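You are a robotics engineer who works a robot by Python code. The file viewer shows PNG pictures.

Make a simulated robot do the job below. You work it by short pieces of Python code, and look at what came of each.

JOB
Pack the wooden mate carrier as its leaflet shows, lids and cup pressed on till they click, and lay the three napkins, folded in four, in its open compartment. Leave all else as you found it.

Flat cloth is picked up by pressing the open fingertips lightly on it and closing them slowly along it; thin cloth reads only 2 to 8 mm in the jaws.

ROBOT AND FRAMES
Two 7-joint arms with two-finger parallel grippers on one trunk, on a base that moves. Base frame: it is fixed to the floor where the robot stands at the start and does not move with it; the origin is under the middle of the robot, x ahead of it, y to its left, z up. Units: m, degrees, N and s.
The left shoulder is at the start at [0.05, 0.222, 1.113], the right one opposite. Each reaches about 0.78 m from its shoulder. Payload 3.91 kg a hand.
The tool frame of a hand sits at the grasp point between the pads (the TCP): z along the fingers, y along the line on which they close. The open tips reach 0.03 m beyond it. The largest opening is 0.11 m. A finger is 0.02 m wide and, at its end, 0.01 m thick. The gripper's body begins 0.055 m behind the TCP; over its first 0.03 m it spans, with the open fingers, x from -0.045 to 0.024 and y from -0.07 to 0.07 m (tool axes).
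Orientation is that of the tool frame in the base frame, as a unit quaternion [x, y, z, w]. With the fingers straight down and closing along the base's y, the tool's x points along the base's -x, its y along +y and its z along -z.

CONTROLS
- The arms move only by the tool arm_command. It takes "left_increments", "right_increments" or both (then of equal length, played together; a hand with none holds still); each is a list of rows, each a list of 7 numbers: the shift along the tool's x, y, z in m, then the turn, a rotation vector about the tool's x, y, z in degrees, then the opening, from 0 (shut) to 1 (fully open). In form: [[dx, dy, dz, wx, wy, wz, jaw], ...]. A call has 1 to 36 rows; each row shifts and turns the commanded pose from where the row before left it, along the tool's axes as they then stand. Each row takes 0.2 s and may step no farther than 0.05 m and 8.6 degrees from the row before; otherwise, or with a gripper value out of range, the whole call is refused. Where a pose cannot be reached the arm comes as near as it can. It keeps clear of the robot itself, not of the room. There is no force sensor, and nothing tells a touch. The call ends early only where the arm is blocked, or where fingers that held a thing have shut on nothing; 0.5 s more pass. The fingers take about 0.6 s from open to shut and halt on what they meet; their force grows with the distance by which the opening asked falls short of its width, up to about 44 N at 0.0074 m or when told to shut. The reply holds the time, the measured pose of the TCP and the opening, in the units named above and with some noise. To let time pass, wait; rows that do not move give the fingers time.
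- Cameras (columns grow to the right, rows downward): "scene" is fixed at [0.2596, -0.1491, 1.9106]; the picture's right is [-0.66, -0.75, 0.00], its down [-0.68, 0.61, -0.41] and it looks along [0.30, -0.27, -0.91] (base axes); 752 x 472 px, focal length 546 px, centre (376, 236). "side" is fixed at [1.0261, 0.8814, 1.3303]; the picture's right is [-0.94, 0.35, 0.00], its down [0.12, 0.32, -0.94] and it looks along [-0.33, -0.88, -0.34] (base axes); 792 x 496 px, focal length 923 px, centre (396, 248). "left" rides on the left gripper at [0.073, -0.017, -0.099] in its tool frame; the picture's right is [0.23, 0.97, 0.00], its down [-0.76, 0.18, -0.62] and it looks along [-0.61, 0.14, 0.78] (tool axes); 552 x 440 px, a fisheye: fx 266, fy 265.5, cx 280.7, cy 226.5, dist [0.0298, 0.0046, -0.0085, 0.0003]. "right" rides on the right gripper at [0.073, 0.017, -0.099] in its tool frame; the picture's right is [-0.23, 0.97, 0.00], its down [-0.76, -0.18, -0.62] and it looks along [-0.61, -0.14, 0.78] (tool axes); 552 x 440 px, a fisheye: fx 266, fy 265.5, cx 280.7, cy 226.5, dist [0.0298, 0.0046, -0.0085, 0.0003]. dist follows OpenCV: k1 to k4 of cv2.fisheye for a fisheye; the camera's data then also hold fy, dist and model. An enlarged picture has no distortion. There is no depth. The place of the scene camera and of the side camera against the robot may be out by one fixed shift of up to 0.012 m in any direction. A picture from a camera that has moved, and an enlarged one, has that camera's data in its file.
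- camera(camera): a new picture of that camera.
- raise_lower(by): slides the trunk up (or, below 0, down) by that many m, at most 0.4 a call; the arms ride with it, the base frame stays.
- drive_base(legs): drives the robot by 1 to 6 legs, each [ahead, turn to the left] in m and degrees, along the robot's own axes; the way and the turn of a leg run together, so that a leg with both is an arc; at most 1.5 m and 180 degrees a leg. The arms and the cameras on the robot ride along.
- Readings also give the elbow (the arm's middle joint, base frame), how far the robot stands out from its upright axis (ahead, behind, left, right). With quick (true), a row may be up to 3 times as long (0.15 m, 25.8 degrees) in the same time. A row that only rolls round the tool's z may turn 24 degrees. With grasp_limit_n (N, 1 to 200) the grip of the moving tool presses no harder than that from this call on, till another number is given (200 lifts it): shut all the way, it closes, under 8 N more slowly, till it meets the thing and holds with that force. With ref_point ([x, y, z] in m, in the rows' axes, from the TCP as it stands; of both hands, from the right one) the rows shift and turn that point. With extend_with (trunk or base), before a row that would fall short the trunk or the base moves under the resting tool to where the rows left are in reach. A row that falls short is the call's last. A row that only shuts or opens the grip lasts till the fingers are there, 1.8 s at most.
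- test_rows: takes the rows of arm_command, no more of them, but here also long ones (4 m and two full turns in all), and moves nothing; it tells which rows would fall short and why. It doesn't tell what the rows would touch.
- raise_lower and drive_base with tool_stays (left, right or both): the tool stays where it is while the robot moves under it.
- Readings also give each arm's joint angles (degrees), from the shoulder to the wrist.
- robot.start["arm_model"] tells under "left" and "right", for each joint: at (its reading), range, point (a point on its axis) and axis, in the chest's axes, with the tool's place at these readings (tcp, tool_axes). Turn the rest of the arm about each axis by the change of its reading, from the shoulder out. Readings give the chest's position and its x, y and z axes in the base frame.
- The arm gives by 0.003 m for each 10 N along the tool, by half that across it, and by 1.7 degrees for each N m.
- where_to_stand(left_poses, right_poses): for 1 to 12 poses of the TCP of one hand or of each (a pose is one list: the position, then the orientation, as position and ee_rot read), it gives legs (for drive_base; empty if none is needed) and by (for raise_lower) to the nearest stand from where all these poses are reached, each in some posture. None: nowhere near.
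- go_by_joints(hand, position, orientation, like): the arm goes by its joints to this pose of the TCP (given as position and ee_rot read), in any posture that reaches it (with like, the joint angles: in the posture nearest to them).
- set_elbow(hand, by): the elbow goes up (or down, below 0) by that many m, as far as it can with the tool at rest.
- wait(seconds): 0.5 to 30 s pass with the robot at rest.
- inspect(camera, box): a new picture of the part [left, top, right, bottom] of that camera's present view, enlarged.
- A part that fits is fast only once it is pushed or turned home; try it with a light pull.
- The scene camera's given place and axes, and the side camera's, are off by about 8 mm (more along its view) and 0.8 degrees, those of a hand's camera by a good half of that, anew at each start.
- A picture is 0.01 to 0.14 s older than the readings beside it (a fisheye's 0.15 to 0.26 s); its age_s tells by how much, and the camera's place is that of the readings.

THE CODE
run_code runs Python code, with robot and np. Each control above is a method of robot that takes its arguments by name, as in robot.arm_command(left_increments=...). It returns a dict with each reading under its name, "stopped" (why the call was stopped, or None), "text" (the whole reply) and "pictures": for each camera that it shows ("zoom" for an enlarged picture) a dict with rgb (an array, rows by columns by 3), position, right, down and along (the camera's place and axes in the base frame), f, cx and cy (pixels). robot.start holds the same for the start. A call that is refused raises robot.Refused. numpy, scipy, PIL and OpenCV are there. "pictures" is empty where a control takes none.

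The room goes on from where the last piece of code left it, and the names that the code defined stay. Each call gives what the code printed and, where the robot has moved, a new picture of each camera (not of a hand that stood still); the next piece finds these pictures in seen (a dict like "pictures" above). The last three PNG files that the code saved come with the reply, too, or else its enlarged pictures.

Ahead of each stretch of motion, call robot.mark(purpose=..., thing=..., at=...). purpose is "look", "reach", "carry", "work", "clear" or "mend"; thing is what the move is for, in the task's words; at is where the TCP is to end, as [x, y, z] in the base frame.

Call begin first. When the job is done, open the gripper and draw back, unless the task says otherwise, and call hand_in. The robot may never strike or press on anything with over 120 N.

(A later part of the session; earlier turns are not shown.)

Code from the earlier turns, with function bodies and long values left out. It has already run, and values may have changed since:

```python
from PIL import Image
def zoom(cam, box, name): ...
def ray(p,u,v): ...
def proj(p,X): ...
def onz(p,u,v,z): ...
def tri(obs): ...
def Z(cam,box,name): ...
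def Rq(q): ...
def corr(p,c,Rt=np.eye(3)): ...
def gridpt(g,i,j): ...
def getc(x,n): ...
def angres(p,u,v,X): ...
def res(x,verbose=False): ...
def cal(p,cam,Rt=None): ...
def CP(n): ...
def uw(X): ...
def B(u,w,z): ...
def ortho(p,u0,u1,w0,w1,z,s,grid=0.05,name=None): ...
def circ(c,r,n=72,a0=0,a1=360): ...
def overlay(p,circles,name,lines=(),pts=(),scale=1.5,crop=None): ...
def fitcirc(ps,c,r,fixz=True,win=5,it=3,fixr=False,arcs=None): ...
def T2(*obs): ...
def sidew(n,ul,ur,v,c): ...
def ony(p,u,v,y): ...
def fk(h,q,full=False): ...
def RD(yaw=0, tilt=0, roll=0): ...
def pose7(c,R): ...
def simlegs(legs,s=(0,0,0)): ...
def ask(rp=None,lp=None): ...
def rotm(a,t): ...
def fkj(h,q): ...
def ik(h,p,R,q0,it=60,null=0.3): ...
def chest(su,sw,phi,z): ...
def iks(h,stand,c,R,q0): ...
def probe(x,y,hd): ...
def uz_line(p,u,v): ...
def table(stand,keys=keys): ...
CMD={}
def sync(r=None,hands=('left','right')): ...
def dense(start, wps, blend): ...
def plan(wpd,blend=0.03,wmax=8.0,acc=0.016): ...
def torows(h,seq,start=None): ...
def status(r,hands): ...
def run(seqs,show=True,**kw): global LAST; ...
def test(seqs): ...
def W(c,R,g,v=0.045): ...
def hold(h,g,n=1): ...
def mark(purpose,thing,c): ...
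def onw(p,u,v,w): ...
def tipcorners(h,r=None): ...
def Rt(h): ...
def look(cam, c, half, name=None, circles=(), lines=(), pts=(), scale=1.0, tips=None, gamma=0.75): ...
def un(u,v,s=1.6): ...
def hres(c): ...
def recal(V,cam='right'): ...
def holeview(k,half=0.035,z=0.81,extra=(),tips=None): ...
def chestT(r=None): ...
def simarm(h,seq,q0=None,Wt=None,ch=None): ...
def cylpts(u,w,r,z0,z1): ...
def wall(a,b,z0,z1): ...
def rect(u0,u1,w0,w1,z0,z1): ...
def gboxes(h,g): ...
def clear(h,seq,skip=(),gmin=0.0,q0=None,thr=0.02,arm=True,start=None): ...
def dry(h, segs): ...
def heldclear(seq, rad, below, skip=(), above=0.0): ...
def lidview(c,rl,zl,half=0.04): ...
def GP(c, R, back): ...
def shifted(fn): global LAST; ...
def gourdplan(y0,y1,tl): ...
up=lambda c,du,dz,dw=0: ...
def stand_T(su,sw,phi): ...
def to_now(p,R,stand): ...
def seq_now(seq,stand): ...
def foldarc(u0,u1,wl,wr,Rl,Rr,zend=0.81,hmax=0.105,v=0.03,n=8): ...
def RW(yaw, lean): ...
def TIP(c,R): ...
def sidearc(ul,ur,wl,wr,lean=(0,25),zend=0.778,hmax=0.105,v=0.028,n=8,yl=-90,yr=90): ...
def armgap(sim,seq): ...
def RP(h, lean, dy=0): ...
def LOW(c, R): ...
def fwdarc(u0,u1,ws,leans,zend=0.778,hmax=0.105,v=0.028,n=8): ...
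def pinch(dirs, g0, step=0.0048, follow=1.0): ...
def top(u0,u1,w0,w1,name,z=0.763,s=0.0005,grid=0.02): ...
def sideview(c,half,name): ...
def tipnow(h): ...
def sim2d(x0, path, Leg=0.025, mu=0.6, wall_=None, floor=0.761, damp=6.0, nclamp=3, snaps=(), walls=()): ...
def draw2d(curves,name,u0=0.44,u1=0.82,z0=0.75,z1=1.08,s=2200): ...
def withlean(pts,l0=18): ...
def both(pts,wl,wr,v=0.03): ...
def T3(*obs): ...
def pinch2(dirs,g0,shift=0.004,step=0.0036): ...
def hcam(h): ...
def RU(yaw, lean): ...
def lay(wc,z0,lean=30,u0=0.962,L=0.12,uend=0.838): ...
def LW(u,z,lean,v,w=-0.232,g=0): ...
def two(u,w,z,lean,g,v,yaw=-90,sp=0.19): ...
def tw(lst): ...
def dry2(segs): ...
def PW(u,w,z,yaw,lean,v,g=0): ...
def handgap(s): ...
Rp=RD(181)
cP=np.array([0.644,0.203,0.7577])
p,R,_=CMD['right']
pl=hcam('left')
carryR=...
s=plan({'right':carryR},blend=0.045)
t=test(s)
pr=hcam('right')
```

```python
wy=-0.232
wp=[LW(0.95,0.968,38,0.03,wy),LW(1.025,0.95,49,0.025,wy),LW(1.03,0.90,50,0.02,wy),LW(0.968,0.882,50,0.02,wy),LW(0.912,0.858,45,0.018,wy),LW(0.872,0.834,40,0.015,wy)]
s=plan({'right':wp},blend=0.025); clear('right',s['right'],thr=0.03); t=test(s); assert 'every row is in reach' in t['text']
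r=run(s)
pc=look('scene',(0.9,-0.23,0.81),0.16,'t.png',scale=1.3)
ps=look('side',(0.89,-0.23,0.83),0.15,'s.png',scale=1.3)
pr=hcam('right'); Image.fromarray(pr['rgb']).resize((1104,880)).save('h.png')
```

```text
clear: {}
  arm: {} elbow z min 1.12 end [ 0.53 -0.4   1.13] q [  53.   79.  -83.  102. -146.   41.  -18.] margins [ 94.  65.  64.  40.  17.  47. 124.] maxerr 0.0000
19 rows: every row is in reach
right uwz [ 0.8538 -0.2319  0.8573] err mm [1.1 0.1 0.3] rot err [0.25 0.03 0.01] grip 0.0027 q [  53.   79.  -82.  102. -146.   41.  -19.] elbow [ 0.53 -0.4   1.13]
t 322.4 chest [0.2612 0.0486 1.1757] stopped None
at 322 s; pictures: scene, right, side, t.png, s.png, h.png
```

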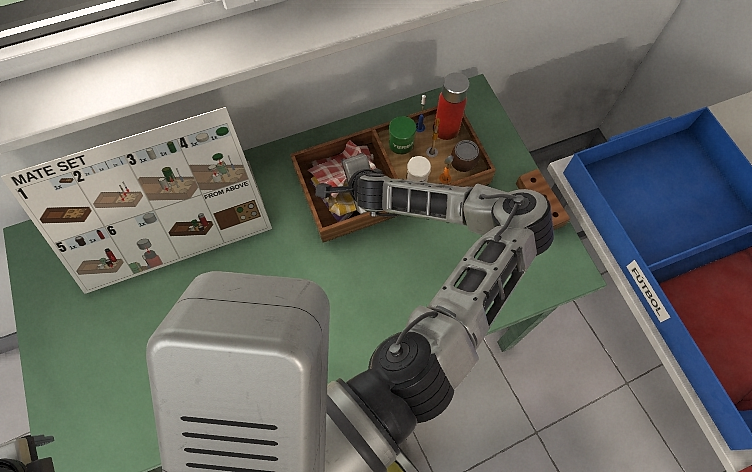

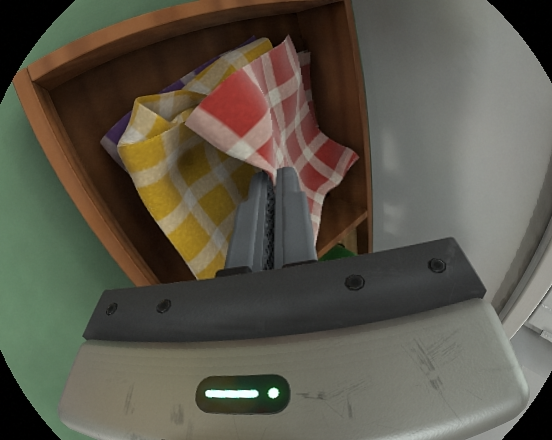

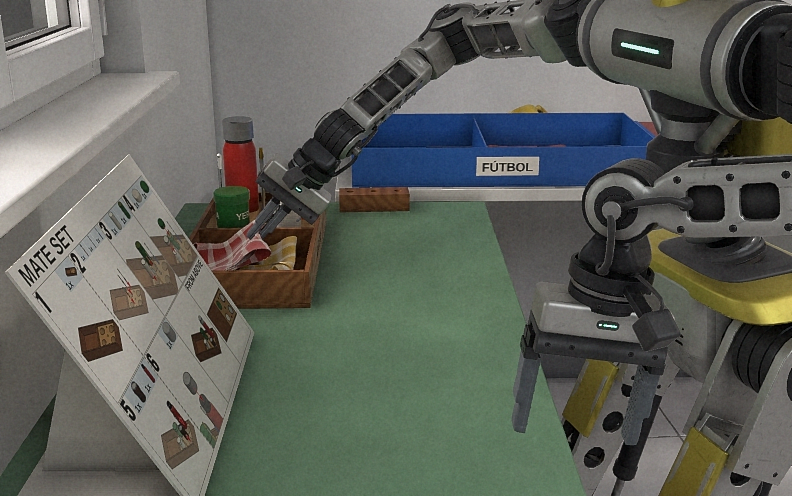

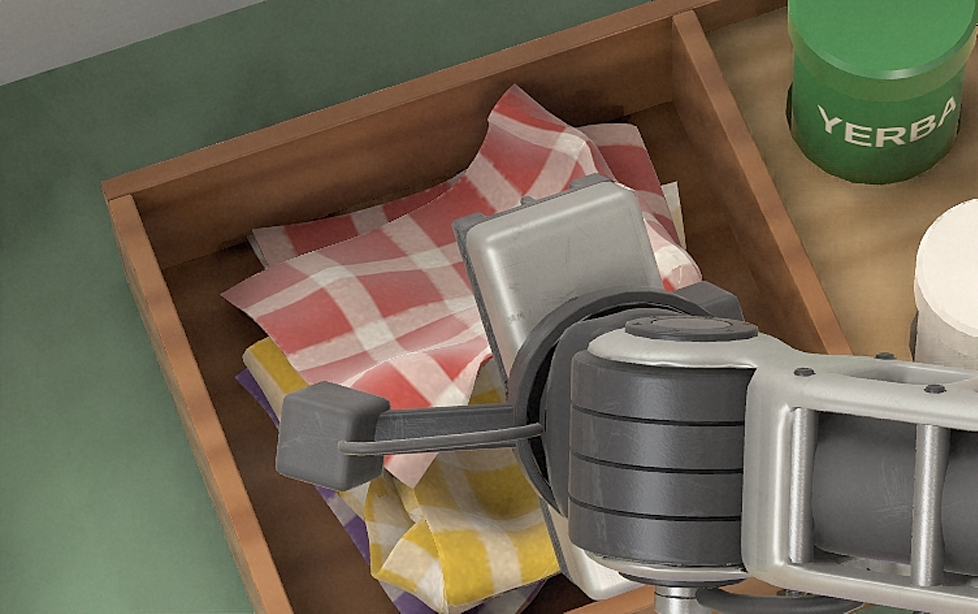

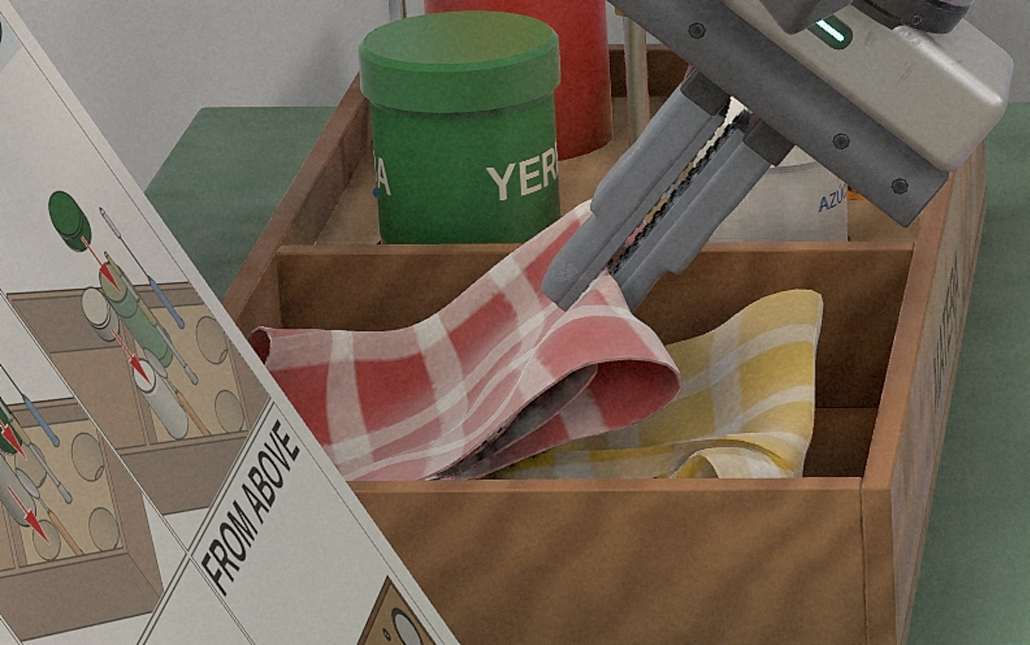

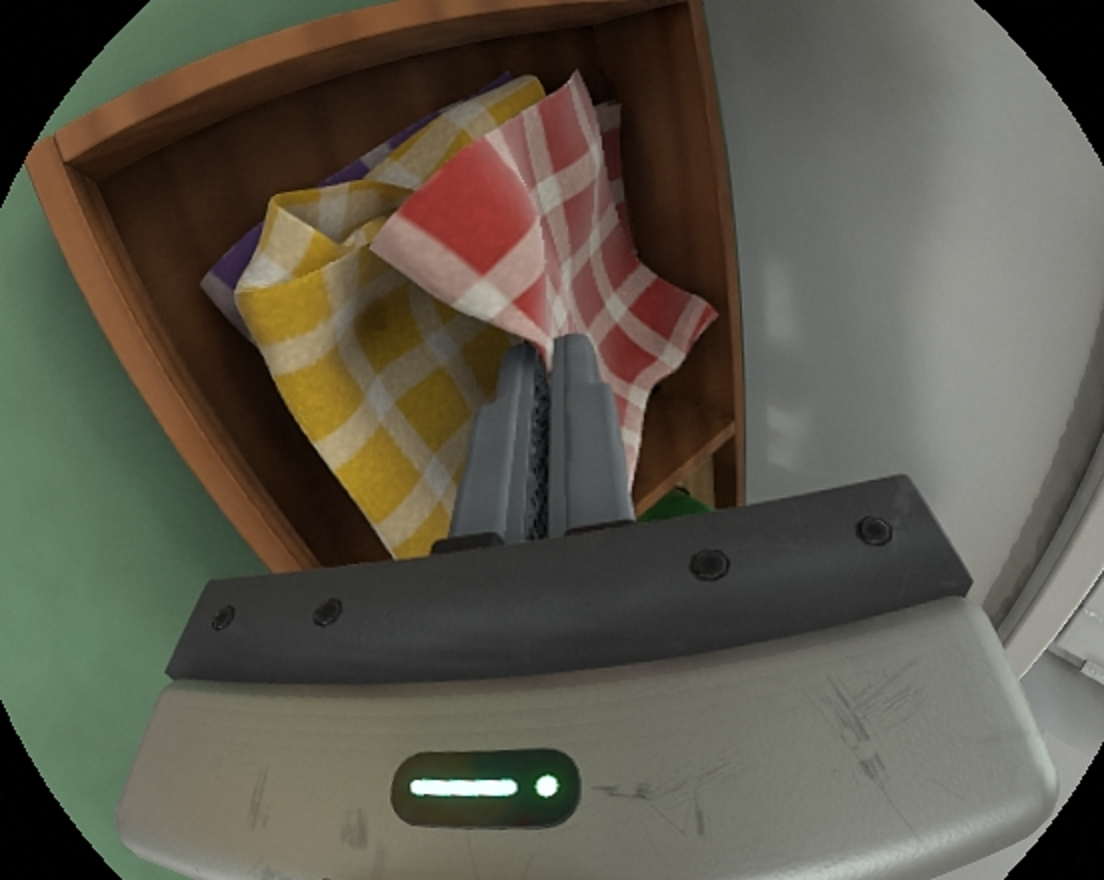

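```python
wp=[LW(0.852,0.819,37,0.015,wy),LW(0.841,0.802,33,0.012,wy)]
s=plan({'right':wp},blend=0.015); clear('right',s['right'],thr=0.03,gmin=0.02); t=test(s); assert 'every row is in reach' in t['text']
r=run(s)
pc=look('scene',(0.88,-0.23,0.81),0.16,'t.png',scale=1.3)
ps=look('side',(0.87,-0.23,0.82),0.15,'s.png',scale=1.3)
pr=hcam('right'); Image.fromarray(pr['rgb']).resize((1104,880)).save('h.png')
```

```text
clear: {'carrier': (0.0138, 'fin', 3)}
  arm: {} elbow z min 1.13 end [ 0.53 -0.4   1.13] q [  51.   79.  -83.  102. -140.   42.  -22.] margins [117.  67.  64.  41.  18.  73. 150.] maxerr 0.0000
4 rows: every row is in reach
right uwz [ 0.8258 -0.2314  0.8278] err mm [1.2 0.6 0.6] rot err [-0.15 -0.31 -0.18] grip 0.0027 q [  51.   79.  -83.  102. -141.   43.  -21.] elbow [ 0.53 -0.4   1.13]
t 323.6 chest [0.2611 0.0485 1.1757] stopped None
at 324 s; pictures: scene, right, side, t.png, s.png, h.png
```

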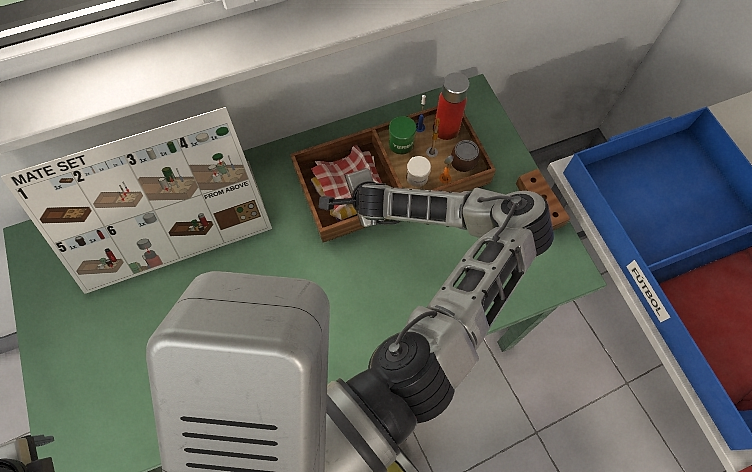

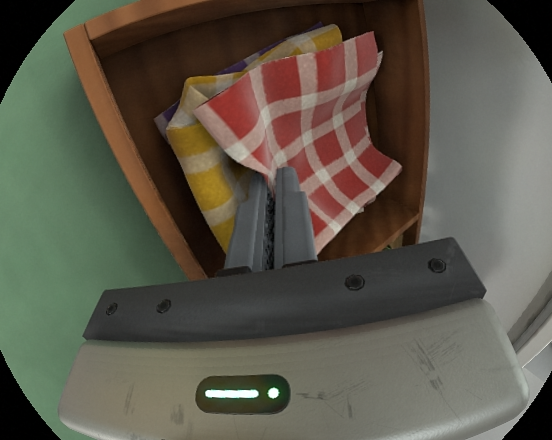

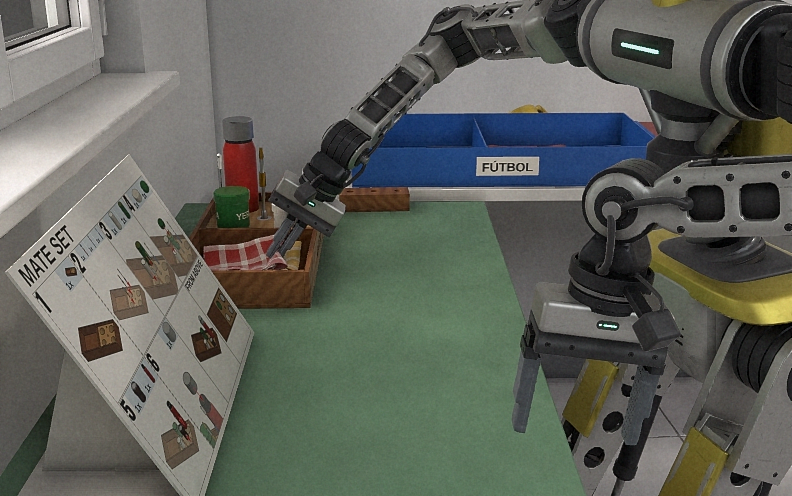

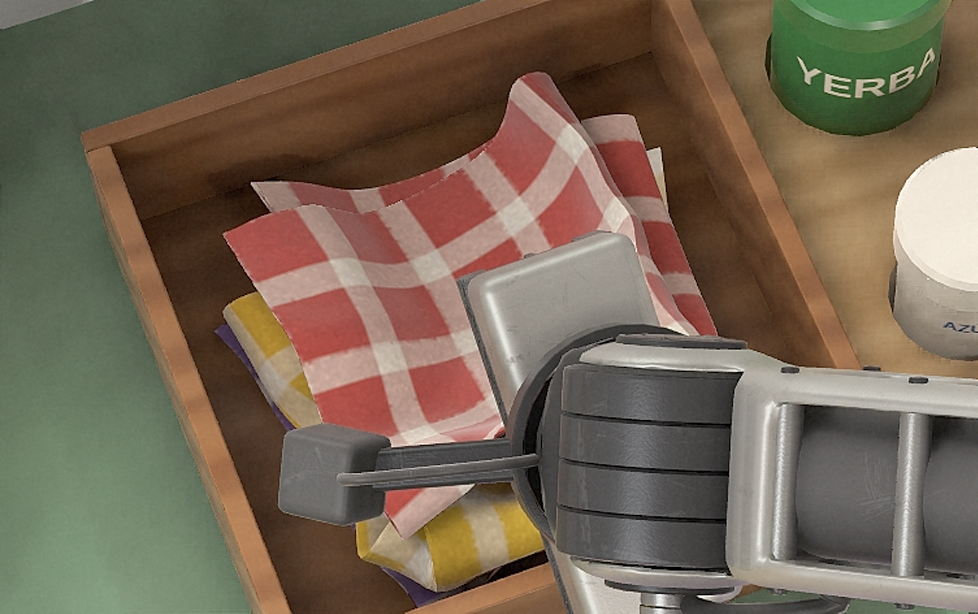

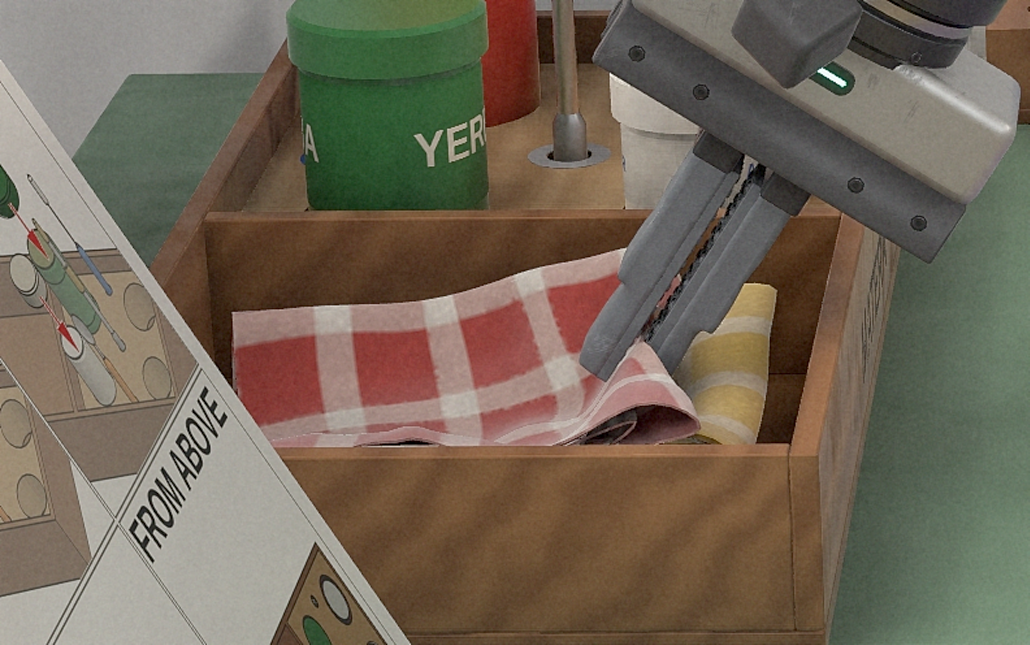

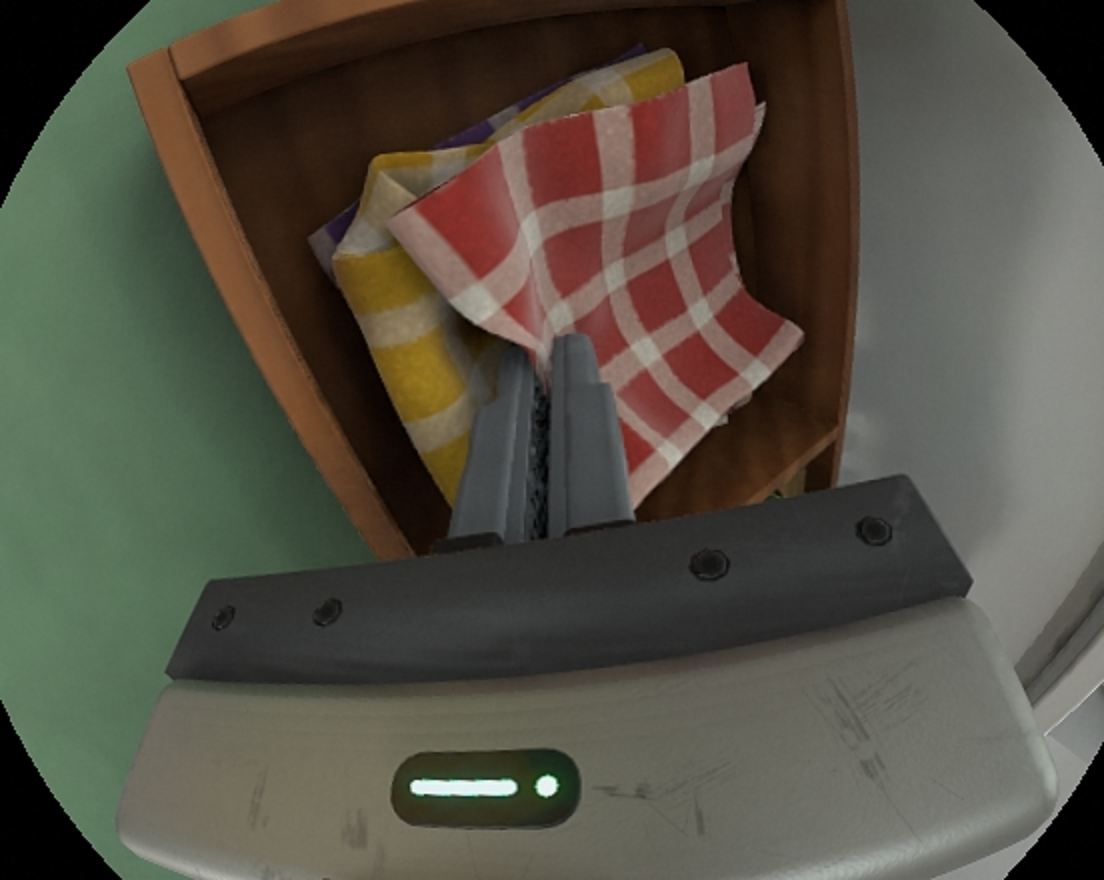

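```python
p,R,_=CMD['right']
Rn=RU(270,-22)
mark('clear','red napkin',TIP((0.68,-0.24,0.895),Rn))
r=run({'right':[(p+np.array([0,0,0.004]),R,0.02/0.11)]*2},show=False)
s=plan({'right':[(p-R[:,2]*0.045+np.array([0,0,0.008]),R,0.02/0.11,0.018),W(TIP((0.765,-0.235,0.89),RU(270,-28)),RU(270,-28),0.045,0.035),W(TIP((0.68,-0.24,0.895),Rn),Rn,0.09,0.04)]},blend=0.03)
clear('right',s['right'],thr=0.03); t=test(s); assert 'every row is in reach' in t['text']
r=run(s)
pt=top(0.76,1.0,-0.36,-0.10,'t.png',z=0.805,s=0.0003)
ps=look('side',(0.87,-0.23,0.82),0.15,'s.png',scale=1.3)
pr=look('right',(0.87,-0.23,0.81),0.13,'h.png',scale=1.5)
```

```text
clear: {'carrier': (0.0162, 'fin', 0)}
  arm: {} elbow z min 1.14 end [ 0.42 -0.44  1.22] q [  55.  108.  -81.  138. -123.   54.  -26.] margins [114.  39.  65.   6.  25.  60. 145.] maxerr 0.0000
9 rows: every row is in reach
right uwz [ 0.669  -0.2395  0.9233] err mm [0.3 0.5 0.5] rot err [-0.11 -0.35 -0.1 ] grip 0.0897 q [  57.  107.  -82.  138. -124.   55.  -26.] elbow [ 0.42 -0.44  1.22]
t 326.4 chest [0.2611 0.0485 1.1752] stopped None
at 326 s; pictures: scene, right, side, t.png, s.png, h.png
```

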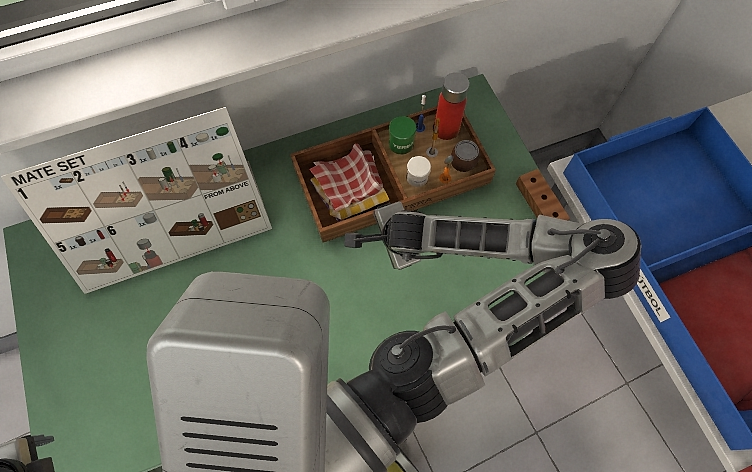

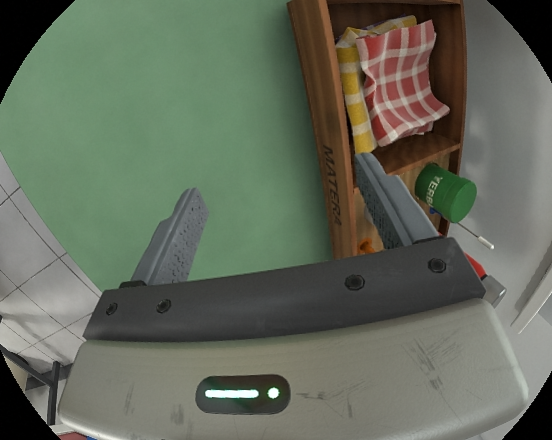

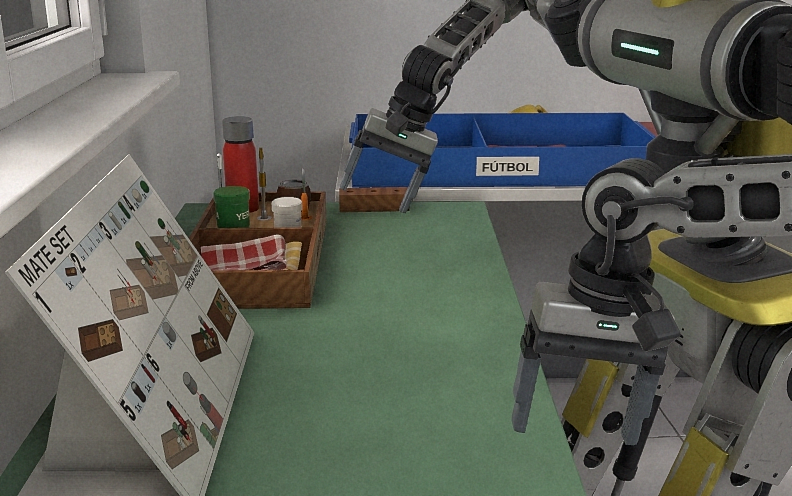

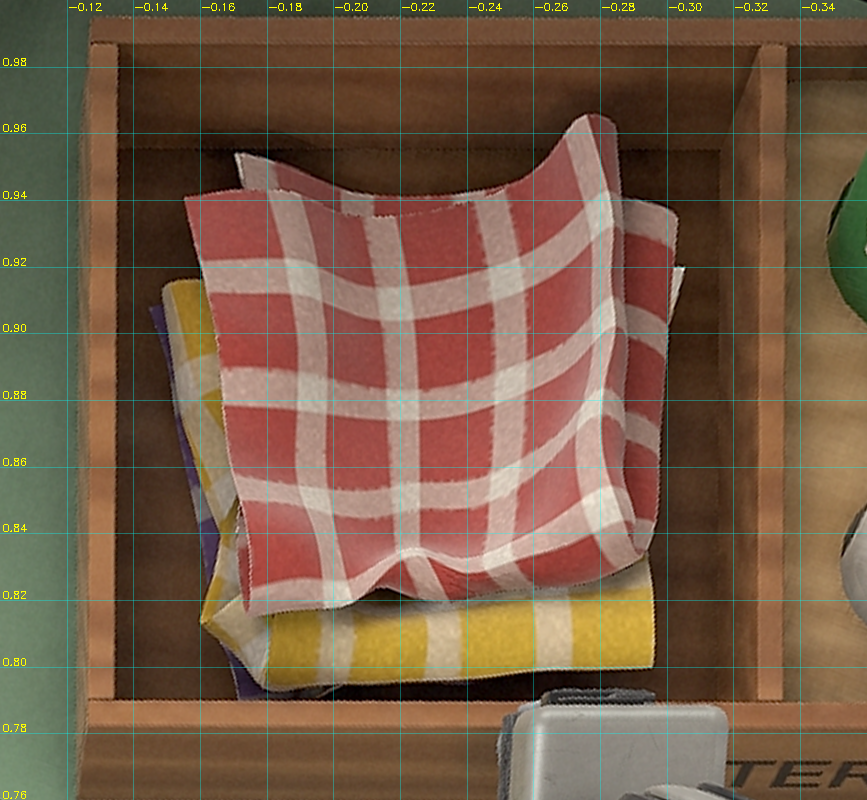

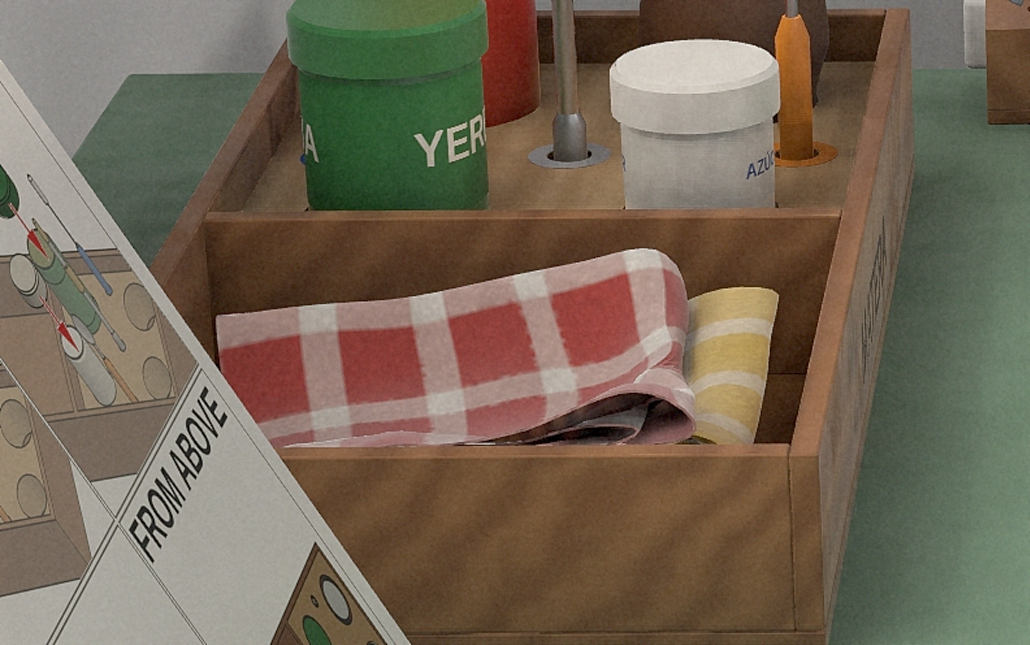

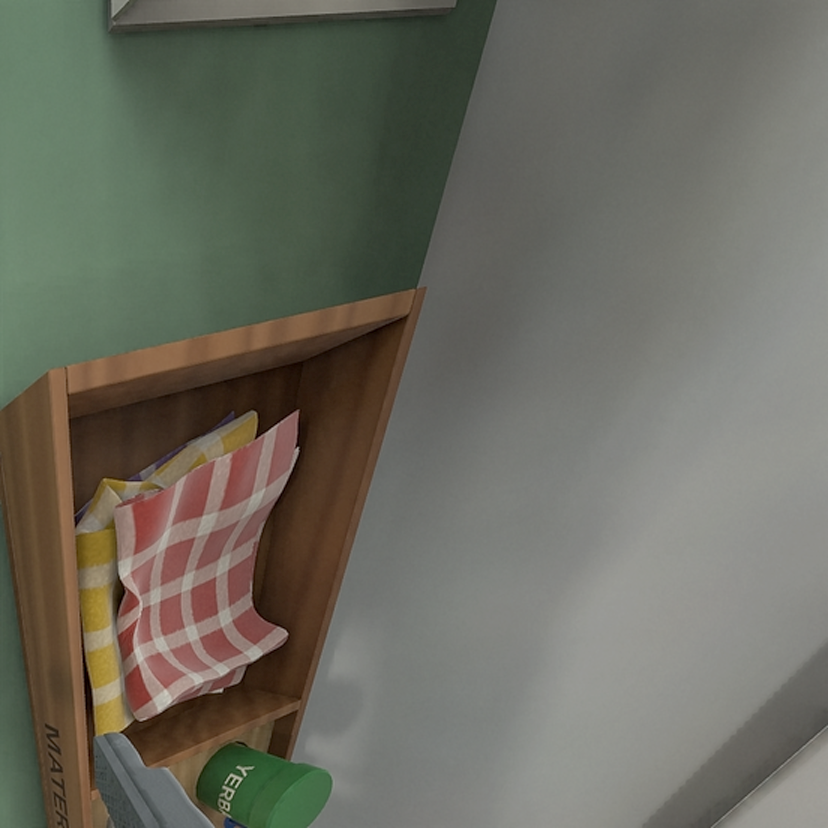

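```python
print('stack top',onw(ps,640/1.3,248/1.3,-0.28).round(3),onw(ps,640/1.3,248/1.3,-0.27).round(3))
z=robot.inspect(camera='scene',box=[0,100,280,300])['pictures']['zoom']; Image.fromarray(z['rgb']).resize((z['rgb'].shape[1]*2,z['rgb'].shape[0]*2),Image.LANCZOS).save('a.png')
look('scene',(0.88,-0.36,0.85),0.27,'b.png',scale=1.6)
look('side',(0.88,-0.42,0.89),0.19,'c.png',scale=1.5)
```

```text
stack top [ 0.839 -0.28   0.825] [ 0.838 -0.27   0.828]
at 326 s; pictures: a.png, b.png, c.png
```

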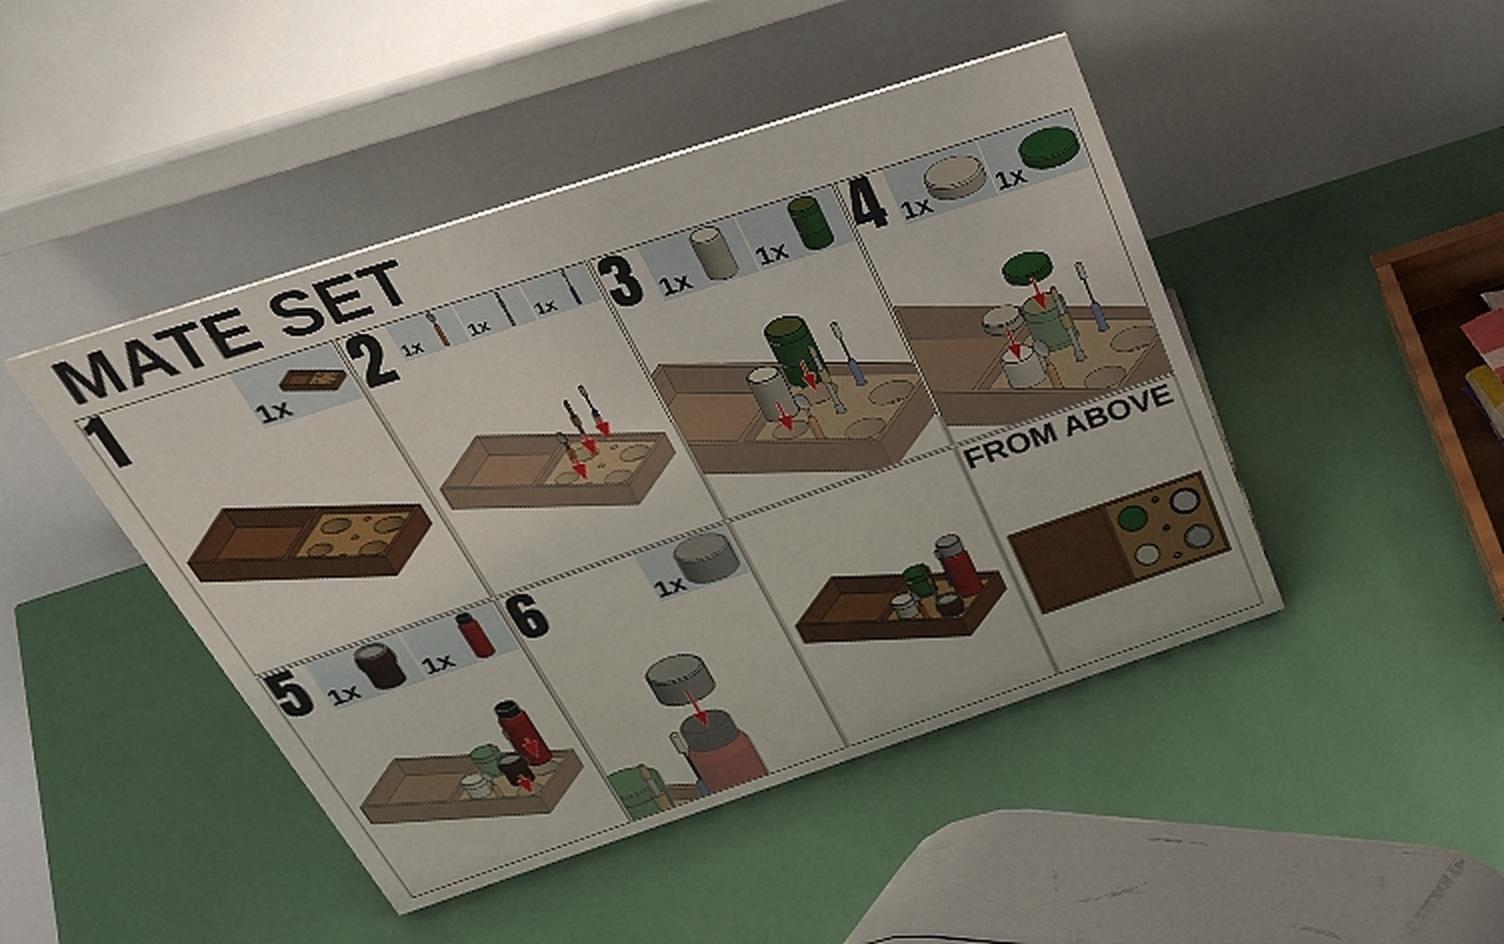

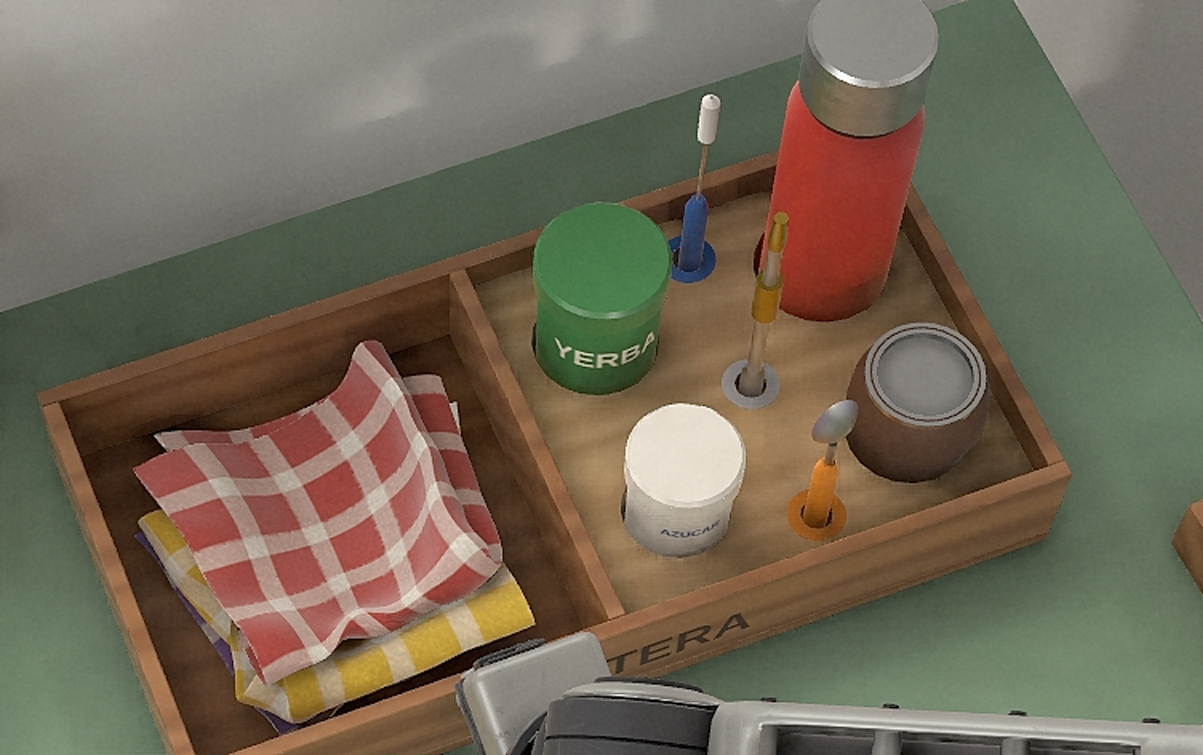

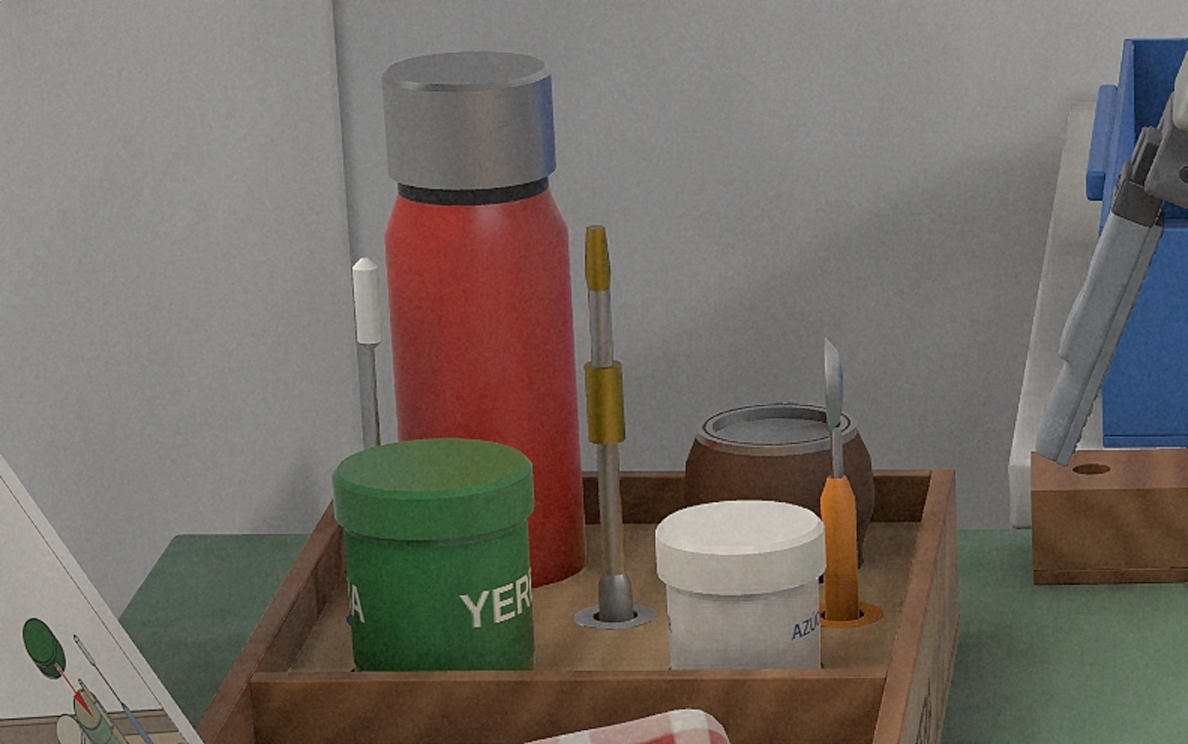

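Request:
hand_in()

```text
Handed in.
```

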